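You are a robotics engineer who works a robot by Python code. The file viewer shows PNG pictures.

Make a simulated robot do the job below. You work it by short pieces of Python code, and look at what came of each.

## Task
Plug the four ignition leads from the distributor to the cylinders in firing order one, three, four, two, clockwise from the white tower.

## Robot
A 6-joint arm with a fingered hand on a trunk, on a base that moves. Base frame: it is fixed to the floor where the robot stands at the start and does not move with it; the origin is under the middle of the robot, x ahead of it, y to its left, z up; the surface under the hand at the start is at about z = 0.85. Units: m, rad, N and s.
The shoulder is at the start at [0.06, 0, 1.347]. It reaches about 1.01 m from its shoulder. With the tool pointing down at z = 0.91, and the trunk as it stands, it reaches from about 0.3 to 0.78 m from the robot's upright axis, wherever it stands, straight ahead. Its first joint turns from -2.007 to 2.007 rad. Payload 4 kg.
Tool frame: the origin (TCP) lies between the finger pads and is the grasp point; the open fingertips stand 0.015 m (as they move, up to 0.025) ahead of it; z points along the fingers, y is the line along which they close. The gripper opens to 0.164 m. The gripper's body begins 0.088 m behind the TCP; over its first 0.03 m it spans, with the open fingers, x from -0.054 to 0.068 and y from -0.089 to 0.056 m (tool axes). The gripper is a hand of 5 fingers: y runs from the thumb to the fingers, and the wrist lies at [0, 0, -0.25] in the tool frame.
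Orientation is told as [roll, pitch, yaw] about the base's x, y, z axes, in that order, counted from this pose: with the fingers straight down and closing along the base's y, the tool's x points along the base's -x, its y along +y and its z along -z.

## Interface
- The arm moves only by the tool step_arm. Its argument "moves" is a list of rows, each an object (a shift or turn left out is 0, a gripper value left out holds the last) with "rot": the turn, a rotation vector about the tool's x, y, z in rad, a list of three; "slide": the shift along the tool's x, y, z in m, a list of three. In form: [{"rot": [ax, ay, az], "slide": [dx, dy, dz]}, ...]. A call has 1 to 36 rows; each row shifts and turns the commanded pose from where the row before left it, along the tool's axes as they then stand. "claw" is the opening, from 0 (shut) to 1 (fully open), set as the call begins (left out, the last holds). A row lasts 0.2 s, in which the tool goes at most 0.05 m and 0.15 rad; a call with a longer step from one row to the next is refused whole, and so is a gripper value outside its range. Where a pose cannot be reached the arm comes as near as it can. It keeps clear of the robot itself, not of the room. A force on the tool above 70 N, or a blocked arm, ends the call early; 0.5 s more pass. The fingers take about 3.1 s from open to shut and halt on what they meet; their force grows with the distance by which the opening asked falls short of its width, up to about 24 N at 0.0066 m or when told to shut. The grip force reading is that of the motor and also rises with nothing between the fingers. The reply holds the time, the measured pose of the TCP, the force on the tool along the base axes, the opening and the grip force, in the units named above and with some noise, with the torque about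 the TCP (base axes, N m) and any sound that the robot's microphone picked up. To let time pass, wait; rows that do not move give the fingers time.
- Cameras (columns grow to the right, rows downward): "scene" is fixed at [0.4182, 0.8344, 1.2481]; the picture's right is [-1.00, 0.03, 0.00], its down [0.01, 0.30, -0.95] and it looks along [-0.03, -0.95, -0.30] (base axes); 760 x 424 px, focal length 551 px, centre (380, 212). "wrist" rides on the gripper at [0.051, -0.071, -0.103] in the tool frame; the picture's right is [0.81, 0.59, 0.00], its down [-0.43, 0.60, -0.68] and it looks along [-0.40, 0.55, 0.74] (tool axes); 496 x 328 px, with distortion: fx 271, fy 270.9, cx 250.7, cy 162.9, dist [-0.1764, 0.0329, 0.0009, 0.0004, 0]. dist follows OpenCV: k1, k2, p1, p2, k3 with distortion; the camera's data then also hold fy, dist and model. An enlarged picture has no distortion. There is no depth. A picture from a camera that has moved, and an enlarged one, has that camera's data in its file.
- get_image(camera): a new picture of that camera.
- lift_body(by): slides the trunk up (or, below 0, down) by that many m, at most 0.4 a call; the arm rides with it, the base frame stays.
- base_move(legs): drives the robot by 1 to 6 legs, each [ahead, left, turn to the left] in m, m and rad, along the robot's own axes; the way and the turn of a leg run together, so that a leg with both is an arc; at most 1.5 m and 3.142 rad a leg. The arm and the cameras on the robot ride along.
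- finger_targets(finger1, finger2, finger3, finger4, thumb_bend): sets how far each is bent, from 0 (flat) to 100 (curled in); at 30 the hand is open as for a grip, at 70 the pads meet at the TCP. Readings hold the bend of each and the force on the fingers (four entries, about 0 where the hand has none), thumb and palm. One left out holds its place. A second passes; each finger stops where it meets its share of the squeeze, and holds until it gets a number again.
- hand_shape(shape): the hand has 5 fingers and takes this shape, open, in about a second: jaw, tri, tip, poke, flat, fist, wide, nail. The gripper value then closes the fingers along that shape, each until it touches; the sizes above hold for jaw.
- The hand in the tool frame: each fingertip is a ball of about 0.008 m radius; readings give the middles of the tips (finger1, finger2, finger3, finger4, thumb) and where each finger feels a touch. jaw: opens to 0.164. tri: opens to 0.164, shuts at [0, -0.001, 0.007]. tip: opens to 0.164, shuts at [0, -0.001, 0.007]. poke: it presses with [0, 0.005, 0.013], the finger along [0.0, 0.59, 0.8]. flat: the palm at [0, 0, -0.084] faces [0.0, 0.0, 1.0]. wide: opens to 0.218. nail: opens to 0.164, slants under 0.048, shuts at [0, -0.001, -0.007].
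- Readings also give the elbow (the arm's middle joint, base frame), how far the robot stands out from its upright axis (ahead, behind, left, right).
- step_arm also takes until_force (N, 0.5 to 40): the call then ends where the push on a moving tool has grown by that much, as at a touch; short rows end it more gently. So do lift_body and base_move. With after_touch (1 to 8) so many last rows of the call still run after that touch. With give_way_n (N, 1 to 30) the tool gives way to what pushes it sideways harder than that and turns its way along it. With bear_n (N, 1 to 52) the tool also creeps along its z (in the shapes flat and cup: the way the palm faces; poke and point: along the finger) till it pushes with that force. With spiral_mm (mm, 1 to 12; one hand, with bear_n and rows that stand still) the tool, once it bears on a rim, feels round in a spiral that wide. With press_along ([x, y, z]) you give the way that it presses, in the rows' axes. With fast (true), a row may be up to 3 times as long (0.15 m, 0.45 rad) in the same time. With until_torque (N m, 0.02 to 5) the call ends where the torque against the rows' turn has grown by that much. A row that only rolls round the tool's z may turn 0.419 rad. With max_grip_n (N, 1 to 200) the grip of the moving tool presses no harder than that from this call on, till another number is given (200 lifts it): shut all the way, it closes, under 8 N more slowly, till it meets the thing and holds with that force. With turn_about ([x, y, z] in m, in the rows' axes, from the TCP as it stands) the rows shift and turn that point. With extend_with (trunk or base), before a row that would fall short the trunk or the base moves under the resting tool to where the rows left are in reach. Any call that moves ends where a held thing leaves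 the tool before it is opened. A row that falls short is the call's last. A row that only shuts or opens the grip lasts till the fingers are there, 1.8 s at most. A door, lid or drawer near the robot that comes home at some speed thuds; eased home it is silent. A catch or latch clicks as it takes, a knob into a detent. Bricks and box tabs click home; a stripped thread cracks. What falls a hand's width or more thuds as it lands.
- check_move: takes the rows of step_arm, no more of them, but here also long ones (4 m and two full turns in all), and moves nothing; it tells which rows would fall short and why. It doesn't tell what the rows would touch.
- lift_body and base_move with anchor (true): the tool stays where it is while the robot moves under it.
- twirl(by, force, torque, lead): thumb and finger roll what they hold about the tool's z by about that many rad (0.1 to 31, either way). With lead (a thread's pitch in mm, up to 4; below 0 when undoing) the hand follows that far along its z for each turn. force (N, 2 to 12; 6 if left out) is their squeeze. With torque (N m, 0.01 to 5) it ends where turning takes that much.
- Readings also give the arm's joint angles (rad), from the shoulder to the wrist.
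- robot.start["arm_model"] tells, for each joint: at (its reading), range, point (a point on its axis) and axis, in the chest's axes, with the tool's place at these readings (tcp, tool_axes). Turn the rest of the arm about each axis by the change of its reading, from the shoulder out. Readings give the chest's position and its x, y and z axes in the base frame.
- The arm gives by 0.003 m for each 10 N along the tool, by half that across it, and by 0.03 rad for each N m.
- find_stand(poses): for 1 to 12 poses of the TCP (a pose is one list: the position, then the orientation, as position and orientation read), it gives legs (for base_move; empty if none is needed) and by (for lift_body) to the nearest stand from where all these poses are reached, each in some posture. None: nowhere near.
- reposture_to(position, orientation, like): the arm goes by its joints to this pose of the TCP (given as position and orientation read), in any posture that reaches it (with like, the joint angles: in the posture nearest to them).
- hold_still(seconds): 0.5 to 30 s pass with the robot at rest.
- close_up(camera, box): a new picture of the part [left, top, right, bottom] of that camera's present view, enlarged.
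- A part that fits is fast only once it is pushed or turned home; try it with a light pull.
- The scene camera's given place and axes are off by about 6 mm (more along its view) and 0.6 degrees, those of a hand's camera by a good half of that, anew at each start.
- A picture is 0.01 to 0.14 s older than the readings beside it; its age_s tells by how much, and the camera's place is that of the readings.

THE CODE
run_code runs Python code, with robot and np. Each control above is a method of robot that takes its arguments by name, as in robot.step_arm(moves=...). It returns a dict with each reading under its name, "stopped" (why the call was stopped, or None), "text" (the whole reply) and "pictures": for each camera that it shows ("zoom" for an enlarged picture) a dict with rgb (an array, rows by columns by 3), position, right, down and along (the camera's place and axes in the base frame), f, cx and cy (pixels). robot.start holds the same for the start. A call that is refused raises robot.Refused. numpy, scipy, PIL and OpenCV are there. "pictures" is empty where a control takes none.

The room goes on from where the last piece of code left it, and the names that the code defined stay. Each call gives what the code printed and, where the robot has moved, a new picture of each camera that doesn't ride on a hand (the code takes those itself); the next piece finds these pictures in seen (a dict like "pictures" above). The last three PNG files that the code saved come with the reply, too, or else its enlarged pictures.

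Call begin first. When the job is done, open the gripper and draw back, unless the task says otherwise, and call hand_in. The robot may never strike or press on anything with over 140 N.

Request:
begin()

```text
The code runs in /workdir/runs/start0.
clock: 0.0
position: [0.3708, -0.2781, 1.1436]
orientation: [-0.001, 0.002, 0.0]
ft_force: [-0.2, 0.1, -0.1]
torque: [0.01, -0.03, 0.04]
gripper_width: 0.164
grasp_force: 0.0
shape: jaw
bend: [30.0, 30.0, 30.0, 30.0, 30.0]
finger forces: [0.0, 0.0, 0.0, 0.1, 0.0, 0.0]
fingertips: [[0.0848, -0.0287, 0.0074], [0.0529, 0.0723, 0.0074], [-0.0531, 0.0729, 0.0064], [-0.0847, -0.0285, 0.0059], [-0.0002, -0.09, 0.0075]]
joint angles: [0.733, 0.253, 0.0, 2.189, 0.0, 0.7, -2.304]
elbow: [0.1554, -0.0877, 1.6773]
trunk travel left (down, up): [-0.875, 0.115]
robot x, y, heading: [0.0005, 0.0015, 0.0]
stands out: [0.467, 0.308, 0.308, 0.377]
chest position: [0.0009, -0.0008, 1.3476]
chest axes: [[1.0, 0.0, -0.0007], [0.0, 1.0, 0.0001], [0.0007, -0.0001, 1.0]]
at 0 s; pictures: scene
```

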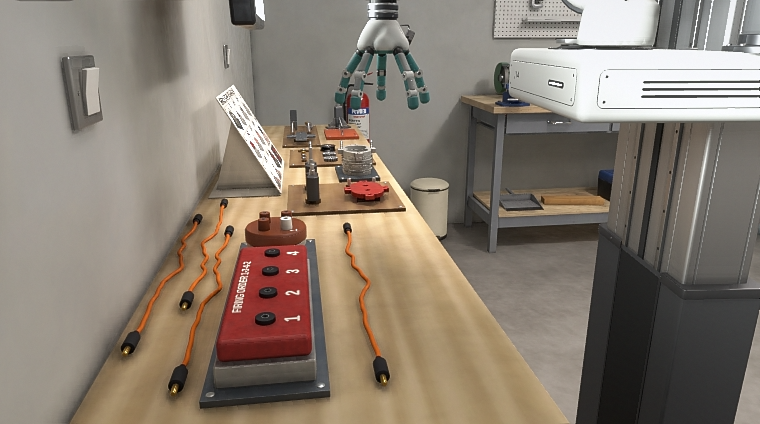

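```python
from PIL import Image
import json
def save(p,name,scale=1):
    im=Image.fromarray(np.asarray(p['rgb']).astype(np.uint8))
    if scale!=1: im=im.resize((int(im.width*scale),int(im.height*scale)),Image.LANCZOS)
    im.save(name)
print({k:(v if k!='pictures' else None) for k,v in robot.start.items()})
r=robot.close_up(camera='scene',box=[100,180,420,420]); print(r['text']); 
p=r['pictures']['zoom']; save(p,'a.png'); print({k:v for k,v in p.items() if k!='rgb'})
r=robot.close_up(camera='scene',box=[220,190,340,270]); save(r['pictures']['zoom'],'b.png')
r=robot.get_image(camera='wrist'); p=r['pictures']['wrist']; save(p,'c.png',2); print({k:v for k,v in p.items() if k!='rgb'})
```

```text
{'stopped': None, 'text': 'clock: 0.0\nposition: [0.3708, -0.2781, 1.1436]\norientation: [-0.001, 0.002, 0.0]\nft_force: [-0.2, 0.1, -0.1]\ntorque: [0.01, -0.03, 0.04]\ngripper_width: 0.164\ngrasp_force: 0.0\nshape: jaw\nbend: [30.0, 30.0, 30.0, 30.0, 30.0]\nfinger forces: [0.0, 0.0, 0.0, 0.1, 0.0, 0.0]\nfingertips: [[0.0848, -0.0287, 0.0074], [0.0529, 0.0723, 0.0074], [-0.0531, 0.0729, 0.0064], [-0.0847, -0.0285, 0.0059], [-0.0002, -0.09, 0.0075]]\njoint angles: [0.733, 0.253, 0.0, 2.189, 0.0, 0.7, -2.304]\nelbow: [0.1554, -0.0877, 1.6773]\ntrunk travel left (down, up): [-0.875, 0.115]\nrobot x, y, heading: [0.0005, 0.0015, 0.0]\nstands out: [0.467, 0.308, 0.308, 0.377]\nchest position: [0.0009, -0.0008, 1.3476]\nchest axes: [[1.0, 0.0, -0.0007], [0.0, 1.0, 0.0001], [0.0007, -0.0001, 1.0]]', 'clock': 0.0, 'position': [0.3708, -0.2781, 1.1436], 'orientation': [-0.001, 0.002, 0.0], 'ft_force': [-0.2, 0.1, -0.1], 'torque': [0.01, -0.03, 0.04], 'gripper_width': 0.164, 'grasp_force': 0.0, 'shape': 'jaw', 'bend': [30.0, 30.0, 30.0, 30.0, 30.0], 'finger forces': [0.0, 0.0, 0.0, 0.1, 0.0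, 0.0], 'fingertips': [[0.0848, -0.0287, 0.0074], [0.0529, 0.0723, 0.0074], [-0.0531, 0.0729, 0.0064], [-0.0847, -0.0285, 0.0059], [-0.0002, -0.09, 0.0075]], 'joint angles': [0.733, 0.253, 0.0, 2.189, 0.0, 0.7, -2.304], 'elbow': [0.1554, -0.0877, 1.6773], 'trunk travel left (down, up)': [-0.875, 0.115], 'robot x, y, heading': [0.0005, 0.0015, 0.0], 'stands out': [0.467, 0.308, 0.308, 0.377], 'chest position': [0.0009, -0.0008, 1.3476], 'chest axes': [[1.0, 0.0, -0.0007], [0.0, 1.0, 0.0001], [0.0007, -0.0001, 1.0]], 'pictures': None, 'arm_model': {'at': [0.73251, 0.25395, 0.0, 2.18847, -0.00017, 0.69918, -2.30331], 'range': [[-1.95477, 1.95477], [-0.31416, 2.70526], [0.0, 0.0], [0.03491, 2.56563], [-2.86234, 2.86234], [-1.41372, 1.41372], [-3.00197, 3.00197]], 'point': [[0.0591, 0.0002, -0.0996], [0.059, 0.0002, 0.0004], [0.0787, -0.0176, 0.1028], [0.1527, -0.0843, 0.3321], [0.2368, -0.1599, 0.2582], [0.3685, -0.2782, 0.048], [0.3685, -0.2783, -0.022]], 'axis': [[0.0007, -0.0001, -1.0], [0.6688, 0.7435, 0.0004], [0.0, 0.0, 0.0], [0.6688, 0.7435, 0.0004], [0.479, -0.4305, -0.765], [0.6687, 0.7435, 0.0003], [0.0006, -0.0001, -1.0]], 'slides': [False, False, False, False, False, False, False], 'tcp': [0.3686, -0.2783, -0.202], 'tool_axes': [[-1.0, -0.0001, -0.0006], [-0.0001, 1.0, -0.0001], [0.0006, -0.0001, -1.0]]}}
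1.77 times; it has an f, cx and cy of its own
{'position': array([0.4182, 0.8344, 1.2481]), 'right': array([-0.9996,  0.0285,  0.    ]), 'down': array([ 0.0086,  0.3008, -0.9536]), 'along': array([-0.0272, -0.9532, -0.301 ]), 'f': 974.0, 'cx': 592.0, 'cy': 56.5, 'age_s': 0.103}
{'position': array([ 0.318 , -0.3495,  1.2478]), 'right': array([-8.090e-01,  5.877e-01,  1.000e-04]), 'down': array([0.4324, 0.5952, 0.6774]), 'along': array([ 0.398 ,  0.548 , -0.7357]), 'f': 271.0, 'cx': 250.7, 'cy': 162.9, 'fy': 270.9, 'dist': array([-0.1764,  0.0329,  0.0009,  0.0004,  0.    ]), 'model': 'radial', 'age_s': 0.025}
at 0 s; pictures: a.png, b.png, c.png
```

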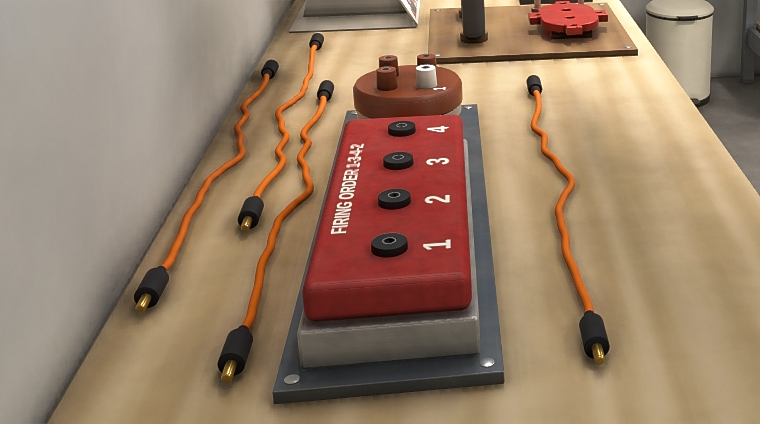

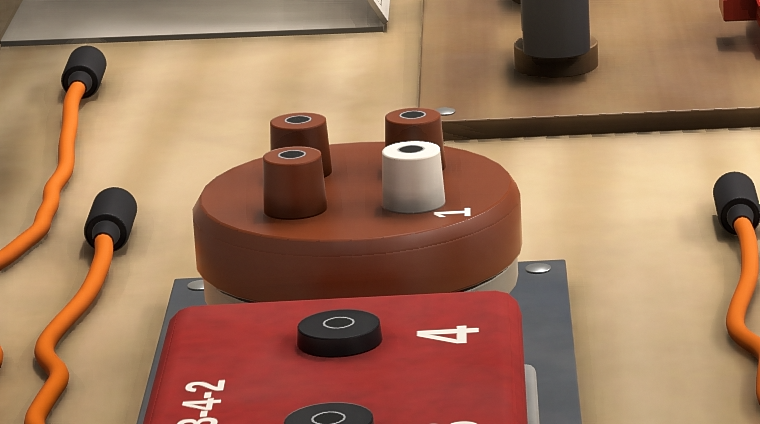

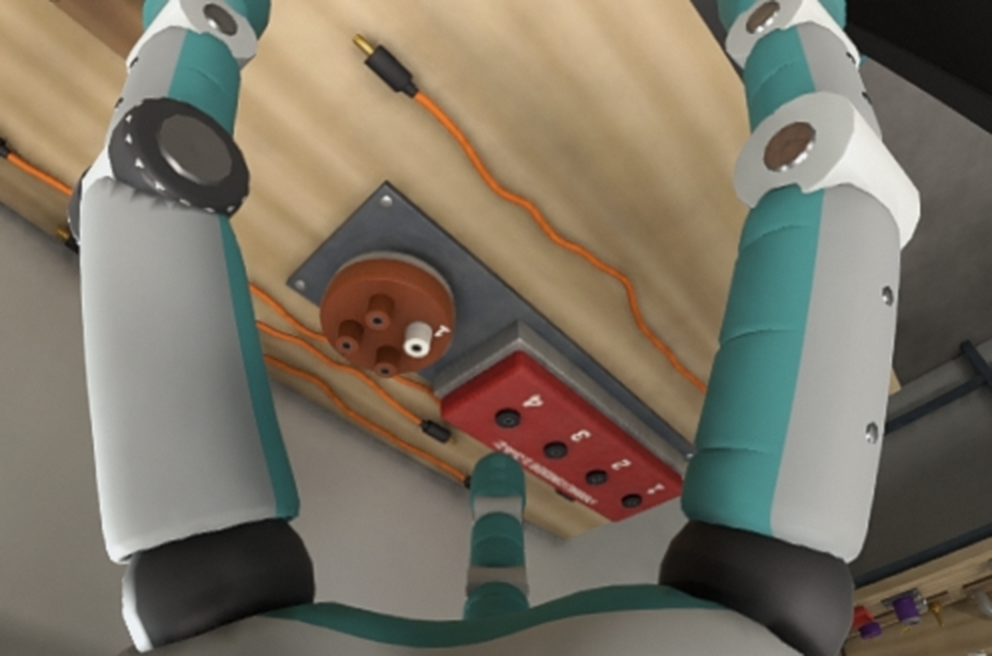

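```python
import cv2
from scipy.spatial.transform import Rotation as Rot
def ray(p,u,v):
    if 'dist' in p and p.get('dist') is not None and np.any(p['dist']):
        K=np.array([[p['f'],0,p['cx']],[0,p.get('fy',p['f']),p['cy']],[0,0,1]])
        xy=cv2.undistortPointsIter(np.array([[[u,v]]],float),K,np.array(p['dist'],float),None,None,(cv2.TERM_CRITERIA_COUNT|cv2.TERM_CRITERIA_EPS,50,1e-9))[0,0]
    else:
        xy=[(u-p['cx'])/p['f'],(v-p['cy'])/p.get('fy',p['f'])]
    d=np.array(p['right'])*xy[0]+np.array(p['down'])*xy[1]+np.array(p['along'])
    return np.array(p['position']),d/np.linalg.norm(d)
def onz(p,u,v,z):
    o,d=ray(p,u,v); return o+d*(z-o[2])/d[2]
def proj(p,X):
    X=np.array(X,float)-p['position']
    x,y,z=X@p['right'],X@p['down'],X@p['along']
    x/=z;y/=z
    if 'dist' in p and p.get('dist') is not None:
        k1,k2,p1,p2,k3=p['dist']; r2=x*x+y*y; k=1+k1*r2+k2*r2*r2+k3*r2**3
        x,y=x*k+2*p1*x*y+p2*(r2+2*x*x), y*k+p1*(r2+2*y*y)+2*p2*x*y
    return np.array([p['cx']+p['f']*x,p['cy']+p.get('fy',p['f'])*y])
def tri(rays):
    A=np.zeros((3,3));b=np.zeros(3)
    for o,d in rays:
        M=np.eye(3)-np.outer(d,d);A+=M;b+=M@o
    X=np.linalg.solve(A,b)
    return X,[float(np.linalg.norm(np.cross(X-o,d))) for o,d in rays]
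np.set_printoptions(precision=4,suppress=True,linewidth=150)
S=robot.start['pictures']['scene']; W0=p
for n,(u,v) in dict(A1=(381,368),A2=(347,227),B1=(178,378),B2=(229,231),C1=(187,299),C2=(224,203),D1=(130,342),D2=(197,219)).items():
    print(n,onz(S,u,v,0.858))
for n,(u,v) in dict(pl1=(200,406),pl2=(330,395),edge1=(568,424),edge2=(400,190),wall1=(70,424),wall2=(215,190)).items():
    print(n,onz(S,u,v,0.85))
for n,s,w in [('c1',(265,316),(631/2,499/2)),('c4',(272.5,251),(507/2,418/2)),('white',(285,217.3),(417/2,347/2)),('A2',(347,227),(388/2,68/2))]:
    print(n,tri([ray(S,*s),ray(W0,*w)]))
r=robot.close_up(camera='scene',box=[330,330,456,400]); save(r['pictures']['zoom'],'a.png')
r=robot.close_up(camera='scene',box=[100,280,280,400]); save(r['pictures']['zoom'],'b.png')
r=robot.close_up(camera='scene',box=[200,240,340,330]); save(r['pictures']['zoom'],'c.png')
```

```text
A1 [0.4    0.2412 0.858 ]
A2 [ 0.4574 -0.2952  0.858 ]
B1 [0.6448 0.2553 0.858 ]
B2 [ 0.7067 -0.2764  0.858 ]
C1 [0.6982 0.0432 0.858 ]
C2 [ 0.7674 -0.4861  0.858 ]
D1 [0.7358 0.1703 0.858 ]
D2 [ 0.7978 -0.3602  0.858 ]
pl1 [0.6072 0.2987 0.85  ]
pl2 [0.4609 0.2826 0.85  ]
edge1 [0.2007 0.3408 0.85  ]
edge2 [ 0.3216 -0.6254  0.85  ]
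wall1 [0.7391 0.3255 0.85  ]
wall2 [ 0.8294 -0.6398  0.85  ]
c1 (array([0.5399, 0.2209, 0.9196]), [0.0030637946228713187, 0.0030637946228714665])
c4 (array([ 0.5665, -0.0004,  0.9188]), [0.0019871238052035197, 0.001987123805203701])
white (array([ 0.5631, -0.1348,  0.9316]), [0.0029166827560437084, 0.002916682756043693])
A2 (array([ 0.4541, -0.3057,  0.8531]), [0.003922326626928091, 0.003922326626927969])
at 0 s; pictures: a.png, b.png, c.png
```

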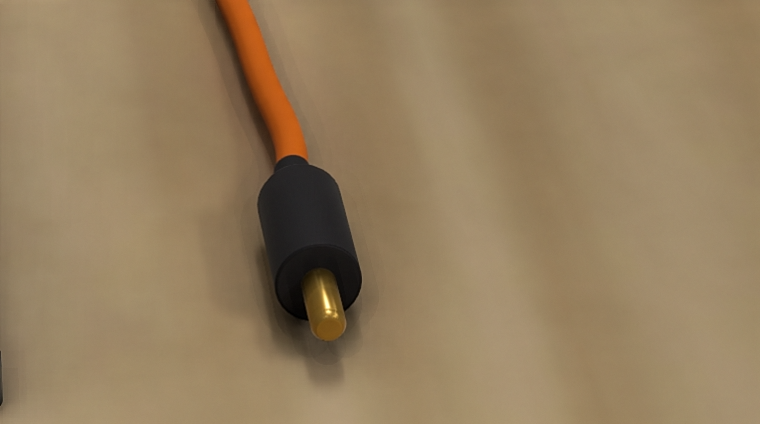

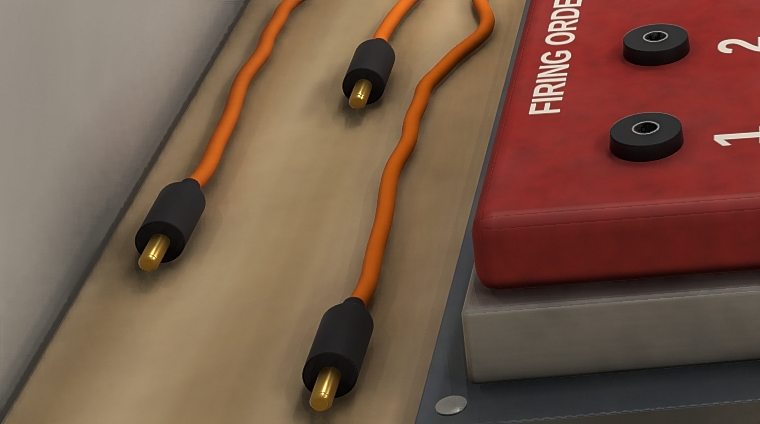

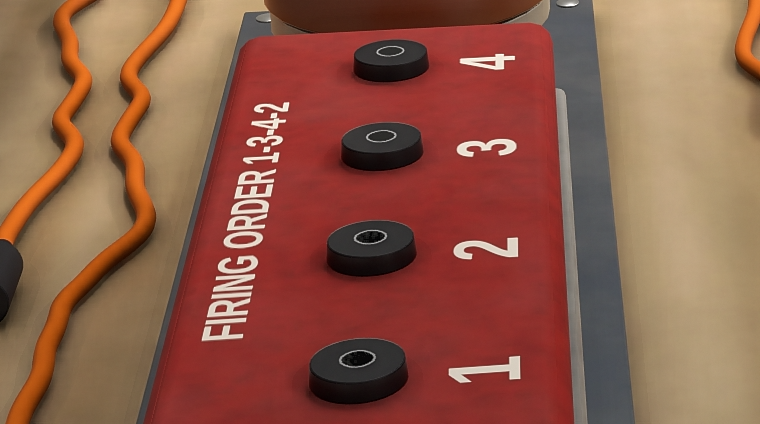

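```python
import time
R0=np.diag([-1.,1,-1])
def o2R(o): return Rot.from_euler('xyz',o).as_matrix()@R0
def R2o(R): return Rot.from_matrix(R@R0).as_euler('xyz')
last=robot.start
def pose(r=None):
    r=r or last
    return np.array(r['position']),o2R(r['orientation'])
def do(name,**k):
    global last
    r=getattr(robot,name)(**k)
    if 'position' in r: last=r
    return r
def brief(r=None):
    r=r or last
    print('t',r['clock'],'stop',r['stopped'],'pos',r['position'],'ori',r['orientation'],'F',r['ft_force'],'w',r['gripper_width'],'gf',r['grasp_force'],'q',r['joint angles'])
def hand(r=None):
    r=r or last
    print('bend',r['bend'],'ff',r['finger forces'],'tips',r['fingertips'])
def zoom(cam,box,name=None):
    p=robot.close_up(camera=cam,box=[int(round(b)) for b in box])['pictures']['zoom']
    if name: save(p,name)
    return p
def img(cam,name=None,scale=2):
    p=robot.get_image(camera=cam)['pictures'][cam]
    if name: save(p,name,scale)
    return p
def mosaic(ps,name,cols=2):
    ims=[np.asarray(p['rgb'] if isinstance(p,dict) else p).astype(np.uint8) for p in ps]
    h=max(i.shape[0] for i in ims);w=max(i.shape[1] for i in ims)
    rows=(len(ims)+cols-1)//cols
    M=np.zeros((rows*h,cols*w,3),np.uint8)
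    for k,i in enumerate(ims):
        M[(k//cols)*h:(k//cols)*h+i.shape[0],(k%cols)*w:(k%cols)*w+i.shape[1]]=i
    Image.fromarray(M).save(name)
box=[290,0,490,120]
ps=[zoom('scene',box)]
r=do('hand_shape',shape='tip'); print(r['text'])
r=do('step_arm',moves=[{}],claw=0.15); print(r['text']); r=do('hold_still',seconds=1); hand()
ps.append(zoom('scene',box)); ws=[img('wrist')]
r=do('finger_targets',finger1=100,finger4=100); r=do('hold_still',seconds=2); hand()
ps.append(zoom('scene',box)); ws.append(img('wrist'))
r=do('hand_shape',shape='nail'); 
r=do('step_arm',moves=[{}],claw=0.15); r=do('hold_still',seconds=1); hand()
ps.append(zoom('scene',box)); ws.append(img('wrist'))
mosaic(ps,'a.png'); mosaic(ws,'b.png')
```

```text
clock: 0.9
position: [0.3706, -0.2782, 1.144]
orientation: [-0.001, 0.002, 0.0]
ft_force: [1.2, 0.3, 1.3]
torque: [0.0, 0.03, -0.01]
gripper_width: 0.164
grasp_force: 0.0
shape: tip
bend: [2.0, 30.0, 30.0, 2.0, 27.0]
finger forces: [0.1, 0.0, 0.0, 0.1, 0.0, 0.0]
fingertips: [[0.1111, -0.0362, -0.0103], [0.0529, 0.0723, 0.0074], [-0.0531, 0.0729, 0.0064], [-0.1114, -0.0357, -0.0097], [-0.0002, -0.09, 0.0075]]
joint angles: [0.733, 0.253, 0.0, 2.189, 0.0, 0.702, -2.304]
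elbow: [0.1554, -0.0877, 1.6773]
trunk travel left (down, up): [-0.875, 0.115]
robot x, y, heading: [0.0005, 0.0015, 0.0]
stands out: [0.494, 0.308, 0.308, 0.378]
chest position: [0.0009, -0.0008, 1.3476]
chest axes: [[1.0, 0.0, -0.0007], [0.0, 1.0, 0.0001], [0.0007, -0.0001, 1.0]]
clock: 4.8
position: [0.3706, -0.2782, 1.1439]
orientation: [-0.001, 0.002, 0.0]
ft_force: [0.3, 0.6, -0.6]
mean force: [0.05, -0.01, -0.03]
torque: [0.02, 0.05, -0.03]
gripper_width: 0.0246
grasp_force: 0.0
shape: tip
bend: [0.0, 64.0, 64.0, 0.0, 64.0]
finger forces: [0.0, 0.1, 0.0, 0.0, 0.1, 0.0]
fingertips: [[0.1125, -0.0357, -0.0104], [0.012, 0.0156, 0.0065], [-0.0127, 0.016, 0.0068], [-0.1129, -0.0353, -0.0104], [0.0002, -0.0216, 0.0061]]
joint angles: [0.733, 0.253, 0.0, 2.189, 0.0, 0.702, -2.304]
elbow: [0.1554, -0.0877, 1.6773]
joints allow a turn about the tool's z of: [5.236, -0.698]
trunk travel left (down, up): [-0.875, 0.115]
robot x, y, heading: [0.0005, 0.0015, 0.0]
stands out: [0.496, 0.308, 0.308, 0.375]
chest position: [0.0009, -0.0008, 1.3476]
chest axes: [[1.0, 0.0, -0.0007], [0.0, 1.0, 0.0001], [0.0007, -0.0001, 1.0]]
bend [0.0, 64.0, 64.0, 0.0, 64.0] ff [0.1, 0.0, 0.0, 0.1, 0.0, 0.1] tips [[0.1125, -0.0357, -0.0104], [0.012, 0.0156, 0.0065], [-0.0127, 0.016, 0.0068], [-0.1129, -0.0353, -0.0104], [0.0002, -0.0216, 0.0061]]
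bend [75.0, 64.0, 64.0, 75.0, 64.0] ff [0.0, 0.0, 0.0, 0.1, 0.0, 0.0] tips [[0.0057, -0.0007, -0.0036], [0.012, 0.0156, 0.0065], [-0.0127, 0.016, 0.0068], [-0.0062, -0.0002, -0.0038], [-0.0003, -0.0198, 0.0061]]
bend [0.0, 70.0, 70.0, 0.0, 58.0] ff [0.0, 0.0, 0.0, 0.1, 0.1, 0.1] tips [[0.1132, -0.0367, -0.0107], [0.0124, 0.0166, -0.0061], [-0.012, 0.016, -0.0075], [-0.1133, -0.0363, -0.0111], [0.001, -0.0197, -0.0076]]
at 14 s; pictures: scene, a.png, b.png
```

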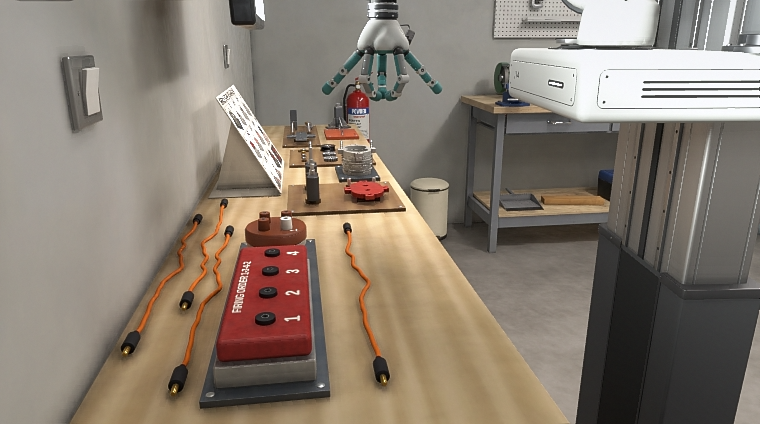

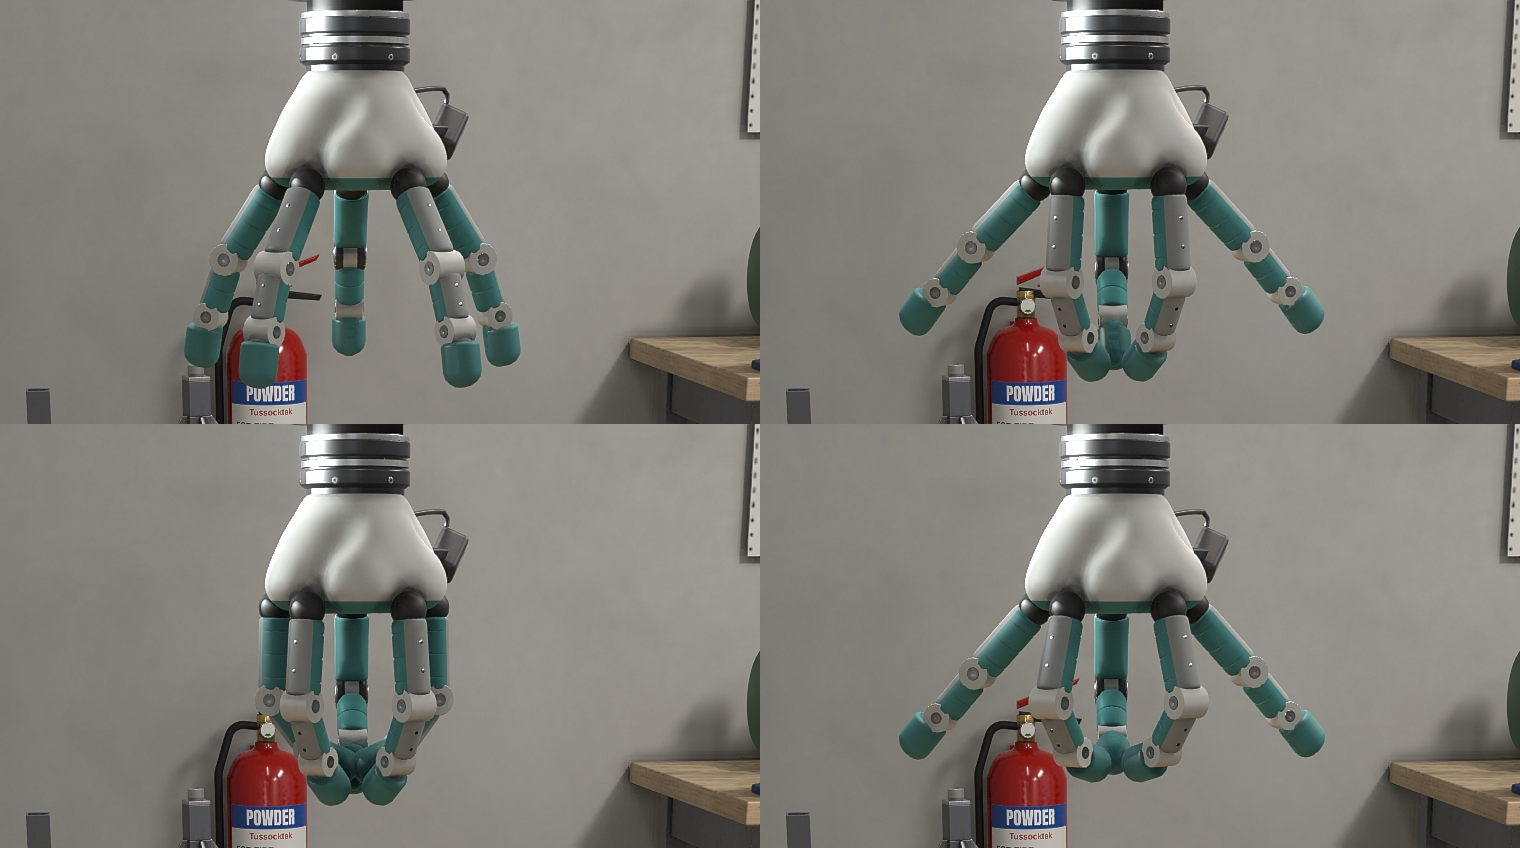

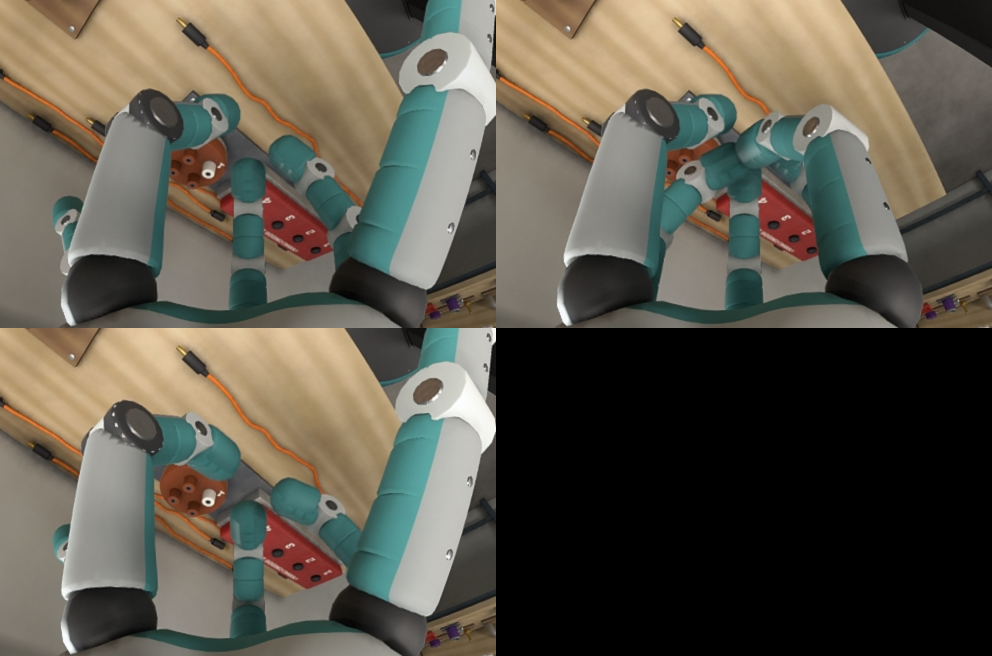

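```python
t0=time.time()
r=do('hand_shape',shape='jaw')
r=do('finger_targets',finger1=0,finger2=0,finger3=0,finger4=0,thumb_bend=0); do('hold_still',seconds=1); hand()
for b in [10,20,30,40,50,55,58,61,64,70,75,80,90,100]:
    r=do('finger_targets',finger2=b); r=do('hold_still',seconds=0.5)
    t=np.array(r['fingertips'][1]); print(b,r['bend'][1],t,'r',round(np.hypot(t[0],t[1]),4))
ps=[zoom('scene',box)]
r=do('finger_targets',finger2=59,finger3=59); r=do('hold_still',seconds=1.5); hand()
ps.append(zoom('scene',box)); ps.append(img('wrist'))
r=do('finger_targets',finger1=100,finger4=100,thumb_bend=100); r=do('hold_still',seconds=3); hand()
ps.append(zoom('scene',box)); ps.append(img('wrist'))
mosaic(ps,'a.png')
print(time.time()-t0,last['clock'])
def rows_to(p0,Ra,p1,Rb,ds=0.04,da=0.12,n=None):
    rv=Rot.from_matrix(Ra.T@Rb).as_rotvec()
    n=n or max(1,int(np.ceil(max(np.linalg.norm(p1-p0)/ds,np.linalg.norm(rv)/da)-1e-9)))
    rows=[];R=Ra.copy()
    for i in range(n):
        rows.append({'rot':(rv/n).tolist(),'slide':(R.T@((p1-p0)/n)).tolist()})
        R=R@Rot.from_rotvec(rv/n).as_matrix()
    return rows
def goto(p1,Rb=None,ds=0.04,da=0.12,verbose=True,**k):
    p0,Ra=pose()
    Rb=Ra if Rb is None else Rb
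    rows=rows_to(p0,Ra,np.array(p1,float),Rb,ds,da)
    for i in range(0,len(rows),36):
        r=do('step_arm',moves=rows[i:i+36],**k)
        if r['stopped']: break
    p,R=pose()
    e=np.linalg.norm(p-p1); ea=Rot.from_matrix(R.T@Rb).magnitude()
    if verbose or r['stopped'] or e>0.004 or ea>0.03:
        brief(); print('   err',round(e,4),round(ea,4))
    return r
def check(p1,Rb):
    p0,Ra=pose()
    print(robot.check_move(moves=rows_to(p0,Ra,np.array(p1,float),Rb,0.1,0.3))['text'])
```

```text
bend [2.0, 8.0, 8.0, 1.0, 8.0] ff [0.0, 0.0, 0.0, 0.0, 0.0, 0.1] tips [[0.1104, -0.0359, -0.0112], [0.0677, 0.0939, -0.0096], [-0.0679, 0.0941, -0.0103], [-0.1124, -0.0363, -0.0113], [-0.0002, -0.1191, -0.0129]]
10 10.0 [ 0.0671  0.0918 -0.0076] r 0.1137
20 20.0 [ 0.0607  0.0832 -0.0001] r 0.103
30 30.0 [0.0527 0.0724 0.0053] r 0.0895
40 39.0 [0.0418 0.0585 0.0067] r 0.0719
50 50.0 [0.0293 0.0406 0.0065] r 0.0501
55 55.0 [0.0233 0.0307 0.0065] r 0.0385
58 57.0 [0.0196 0.0275 0.0066] r 0.0338
61 61.0 [0.0143 0.0208 0.0071] r 0.0252
64 64.0 [0.0115 0.0164 0.0068] r 0.02
70 70.0 [0.0047 0.007  0.0071] r 0.0084
75 75.0 [-0.0001  0.0003 -0.0002] r 0.0003
80 80.0 [-0.005  -0.0078 -0.0081] r 0.0093
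90 90.0 [-0.0107 -0.0145 -0.0272] r 0.018
100 100.0 [-0.0122 -0.0172 -0.047 ] r 0.0211
bend [2.0, 59.0, 59.0, 1.0, 7.0] ff [0.0, 0.0, 0.1, 0.0, 0.1, 0.0] tips [[0.1104, -0.0359, -0.0112], [0.0172, 0.0234, 0.0073], [-0.0177, 0.0245, 0.0073], [-0.1124, -0.0363, -0.0113], [-0.0002, -0.1191, -0.0129]]
bend [75.0, 59.0, 59.0, 75.0, 100.0] ff [0.0, 0.0, 0.1, 0.0, 0.1, 0.0] tips [[0.0047, 0.0022, -0.0047], [0.0172, 0.0234, 0.0073], [-0.0177, 0.0245, 0.0073], [-0.0044, 0.0011, -0.0048], [0.0005, 0.0282, -0.0402]]
35.7967746257782 44.5
at 44 s; pictures: scene, a.png
```

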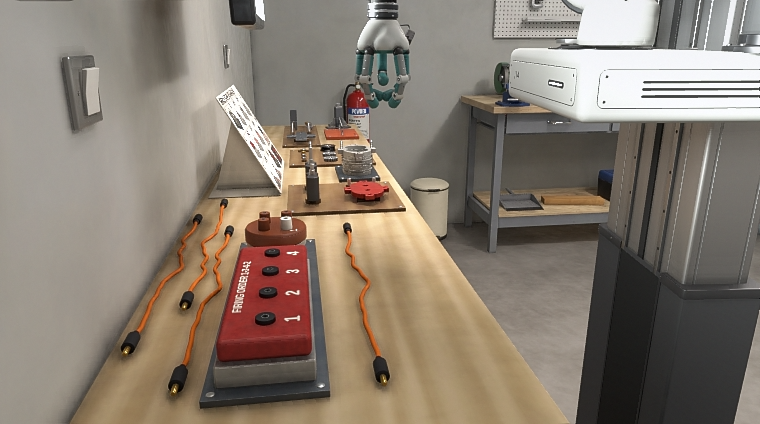

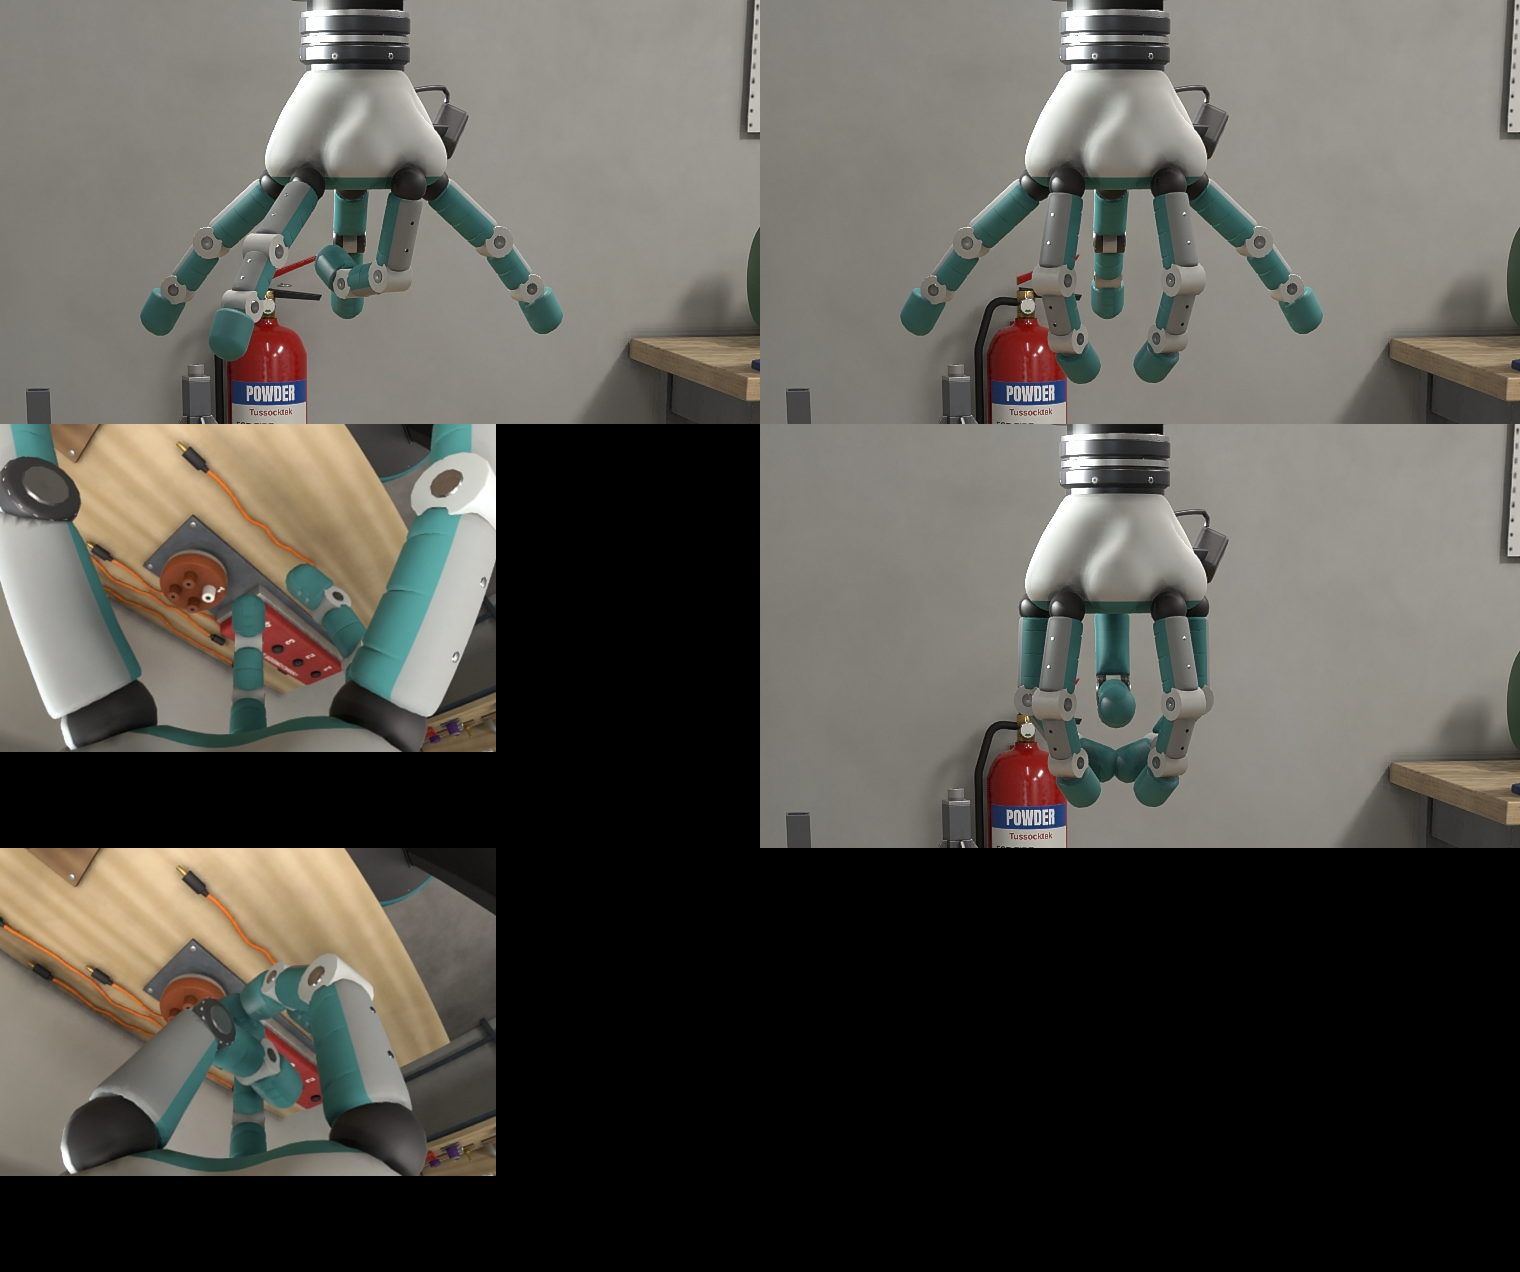

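```python
from scipy.optimize import least_squares
AM=robot.start['arm_model']
qa=np.array(AM['at']);PT=np.array(AM['point']);AX=np.array(AM['axis']);RG=np.array(AM['range'])
JI=[0,1,3,4,5,6]
def fk_chest(q):
    R=np.eye(3);t=np.zeros(3);pts={}
    for i in JI:
        pts[i]=R@PT[i]+t
        Ri=Rot.from_rotvec(AX[i]/np.linalg.norm(AX[i])*(q[i]-qa[i])).as_matrix()
        t=t+R@(PT[i]-Ri@PT[i]);R=R@Ri
    return R@np.array(AM['tcp'])+t,R@np.array(AM['tool_axes']).T,pts
def chest(): return np.array(last['chest position']),np.array(last['chest axes']).T
def ik(p,R,q0=None,ch=None):
    c,C=ch or chest()
    q0=np.array(last['joint angles'] if q0 is None else q0,float)
    pc=C.T@(np.array(p)-c);Rc=C.T@R
    def f(x):
        q=np.zeros(7);q[JI]=x
        a,B,_=fk_chest(q)
        return np.r_[a-pc,0.3*Rot.from_matrix(Rc.T@B).as_rotvec(),1e-4*(x-q0[JI])]
    s=least_squares(f,q0[JI],method='lm')
    q=np.zeros(7);q[JI]=s.x
    m=min(min(q[i]-RG[i,0],RG[i,1]-q[i]) for i in JI)
    return q,float(np.linalg.norm(s.fun[:6])),m
def plan(way,q0=None,ch=None,p0R0=None,verbose=True):
    p0,Ra=p0R0 or pose(); q=q0; worst=9
    for p1,Rb in way:
        p1=np.array(p1,float)
        rv=Rot.from_matrix(Ra.T@Rb).as_rotvec()
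        n=max(1,int(np.ceil(max(np.linalg.norm(p1-p0)/0.06,np.linalg.norm(rv)/0.2))))
        mm=9;ee=0;w6=9
        for i in range(1,n+1):
            q,e,m=ik(p0+(p1-p0)*i/n,Ra@Rot.from_rotvec(rv*i/n).as_matrix(),q,ch); mm=min(mm,m);ee=max(ee,e);w6=min(w6,abs(q[5]))
        if verbose: print(np.round(p1,3),'q',np.round(q[JI],2),'margin',round(mm,2),'err',round(ee,4),'min|q6|',round(w6,2))
        worst=min(worst,mm if ee<1e-3 else -1)
        p0,Ra=p1,Rb
    return worst,q
pT,RT=pose(robot.start)
CAMp=RT.T@(W0['position']-pT); CAMR=RT.T@np.array([W0['right'],W0['down'],W0['along']]).T
print(CAMp,CAMR)
def Rz(a): return Rot.from_euler('z',a).as_matrix()
def Rx(a): return Rot.from_euler('x',a).as_matrix()
def Ry(a): return Rot.from_euler('y',a).as_matrix()
def campose(target,dist,yaw,tilt):
    # tool pose so that wrist camera looks at target; tilt = turn about camera right towards straight down
    R=Rz(yaw)@R0@Rot.from_rotvec(CAMR[:,0]*tilt).as_matrix()
    al=R@CAMR[:,2]; dn=R@CAMR[:,1]
    d=al-0.2*dn; d/=np.linalg.norm(d)
    c=np.array(target)-d*dist
    return c-R@CAMp,R
o,d=ray(S,85,90); 
for s in np.arange(0.5,0.9,0.1): print(o+d*s)
r=do('finger_targets',finger1=0,finger2=0,finger3=0,finger4=0,thumb_bend=0); do('hold_still',seconds=2); hand()
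for tl in (0.4,-0.4):
    P,R=campose([0.56,-0.1,0.92],0.3,0,tl); print(tl,P,R@CAMR[:,2]); plan([(P,R)])
```

```text
[ 0.053  -0.0715 -0.104 ] [[ 0.809  -0.431  -0.3995]
 [ 0.5877  0.5945  0.5487]
 [ 0.0009 -0.6789  0.7344]]
[0.6371 0.3865 1.2092]
[0.6808 0.297  1.2014]
[0.7246 0.2074 1.1936]
[0.7684 0.1178 1.1858]
bend [0.0, 8.0, 7.0, 7.0, 0.0] ff [0.0, 0.0, 0.0, 0.1, 0.0, 0.0] tips [[0.1124, -0.0355, -0.0111], [0.0684, 0.0937, -0.0096], [-0.0692, 0.0945, -0.0101], [-0.1113, -0.0362, -0.0105], [0.0003, -0.1189, -0.0126]]
0.4 [ 0.5587 -0.1028  1.0862] [ 0.2001  0.2739 -0.9407]
[ 0.559 -0.103  1.086] q [ 0.04  0.7   1.71 -0.4   1.   -1.35] margin 0.4 err 0.0 min|q6| 0.68
-0.4 [ 0.4892 -0.1985  1.0337] [ 0.5358  0.7369 -0.4121]
[ 0.489 -0.199  1.034] q [ 0.64  0.65  2.02  0.74  0.61 -2.85] margin 0.15 err 0.0 min|q6| 0.61
at 48 s; pictures: scene
```

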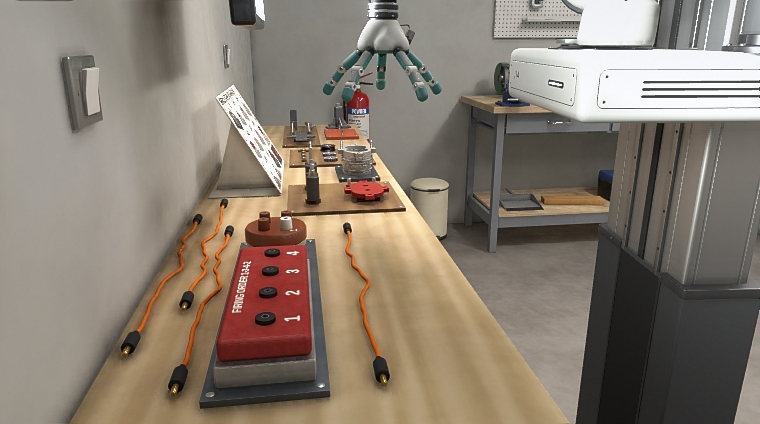

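```python
views=[]
def view(target,dist,yaw,tilt,name=None):
    P,R=campose(target,dist,yaw,tilt)
    w,q=plan([(P,R)],verbose=False)
    if w<0.05: print('no',w,q); return
    goto(P,R); do('hold_still',seconds=0.6)
    p=img('wrist',name); views.append(p); return p
p1=view([0.56,-0.1,0.92],0.36,0,0.4,'a.png')
p2=view([0.55,0.12,0.92],0.36,0,0.4,'b.png')
```

```text
t 50.3 stop None pos [0.5521, -0.1083, 1.1465] ori [-0.33, 0.228, -0.038] F [-0.6, 0.5, 0.0] w 0.1239 gf 0.0 q [0.054, 0.572, 0.0, 1.74, -0.379, 1.082, -1.403]
   err 0.0023 0.0031
t 52.7 stop None pos [0.5424, 0.1089, 1.1438] ori [-0.33, 0.228, -0.038] F [0.0, -0.2, 1.0] w 0.1239 gf 0.1 q [-0.333, 0.62, 0.0, 1.663, -0.244, 1.197, -1.11]
   err 0.0024 0.0031
at 53 s; pictures: scene, a.png, b.png
```

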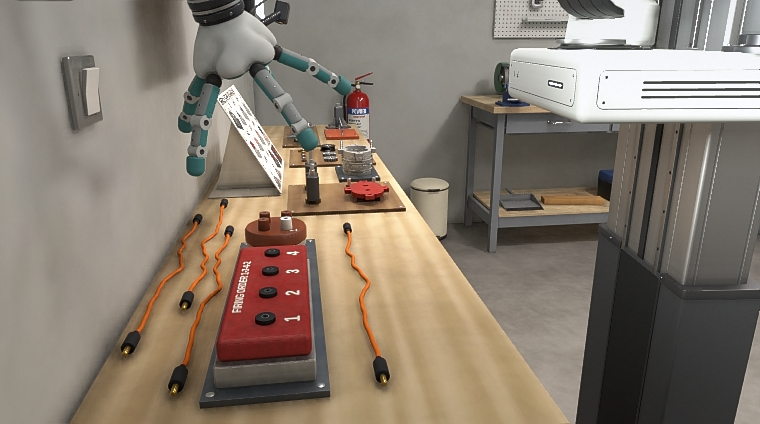

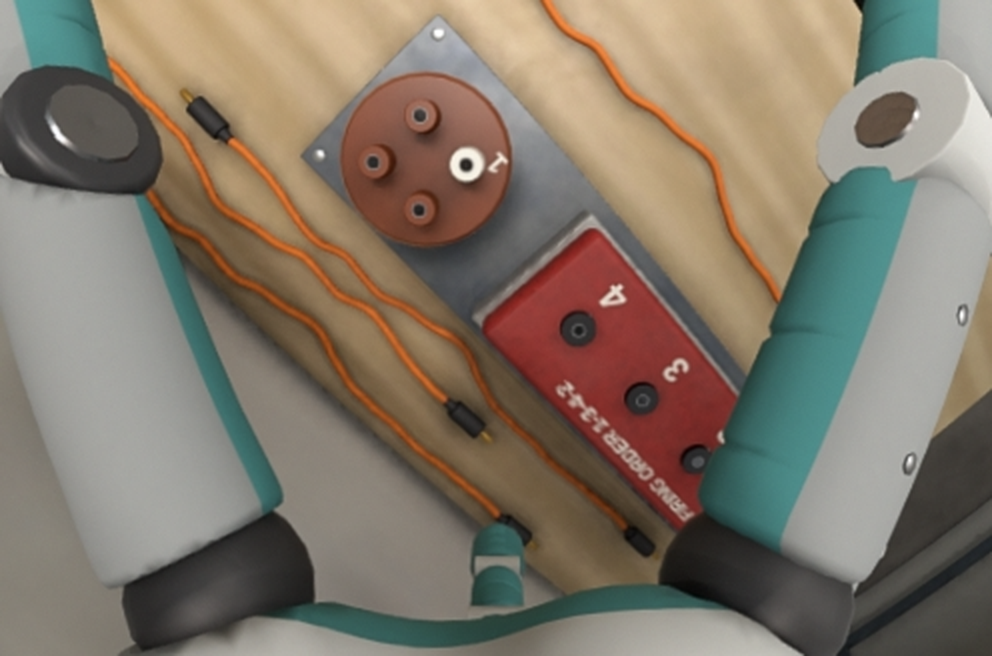

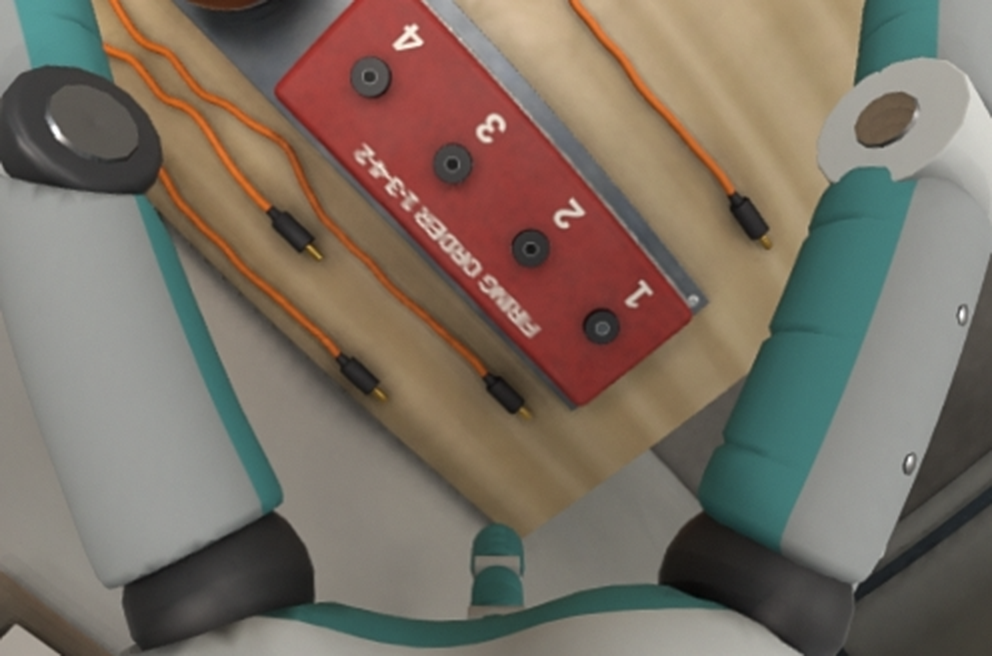

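```python
SK={}
SK['c4']=tri([ray(p1,577/2,329/2),ray(p2,370/2,76/2)])[0]
SK['c3']=tri([ray(p1,642/2,399/2),ray(p2,452/2,163/2)])[0]
zc=(SK['c4'][2]+SK['c3'][2])/2
SK['c2']=onz(p2,530/2,248/2,zc);SK['c1']=onz(p2,602/2,328/2,zc)
for n,a,b in [('t1',(466,165),(417,347)),('t3',(418,210),(385,370)),('t4',(373,162),(346,345)),('t2',(420,115),(377,320))]:
    X,e=tri([ray(p1,a[0]/2,a[1]/2),ray(W0,b[0]/2,b[1]/2)]); SK[n]=X; print(n,e)
for k,v in SK.items(): print(k,v)
def zoom_at(cam,pfull,X,w,name=None):
    u,v=proj(pfull,X); H,Wd=pfull['rgb'].shape[:2]; h=w*H/Wd
    l=min(max(u-w/2,0),Wd-w); t=min(max(v-h/2,0),H-h)
    return zoom(cam,[l,t,l+w,t+h],name)
ps=[zoom_at('wrist',p2,SK[k],82) for k in ['c1','c2','c3','c4']]
print({k:v for k,v in ps[0].items() if k!='rgb'})
mosaic(ps,'a.png')
```

```text
t1 [0.00018338122643116314, 0.0001833812264311455]
t3 [0.00018798425423827993, 0.00018798425423836304]
t4 [0.0003601511584250408, 0.00036015115842506475]
t2 [0.00027775608498681656, 0.0002777560849869727]
c4 [ 0.5617 -0.0041  0.9199]
c3 [0.5527 0.0702 0.9214]
c2 [0.5448 0.1446 0.9207]
c1 [0.5363 0.2202 0.9207]
t1 [ 0.556  -0.139   0.9363]
t3 [ 0.5968 -0.1347  0.9366]
t4 [ 0.6012 -0.1753  0.9371]
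t2 [ 0.5606 -0.1799  0.9371]
{'position': array([0.5175, 0.0757, 1.2741]), 'right': array([-0.8093,  0.5874, -0.0014]), 'down': array([0.5528, 0.7622, 0.3368]), 'along': array([ 0.199 ,  0.2718, -0.9416]), 'f': 1591.5, 'cx': -53.3, 'cy': 155.5, 'age_s': 0.041}
at 53 s; pictures: a.png
```

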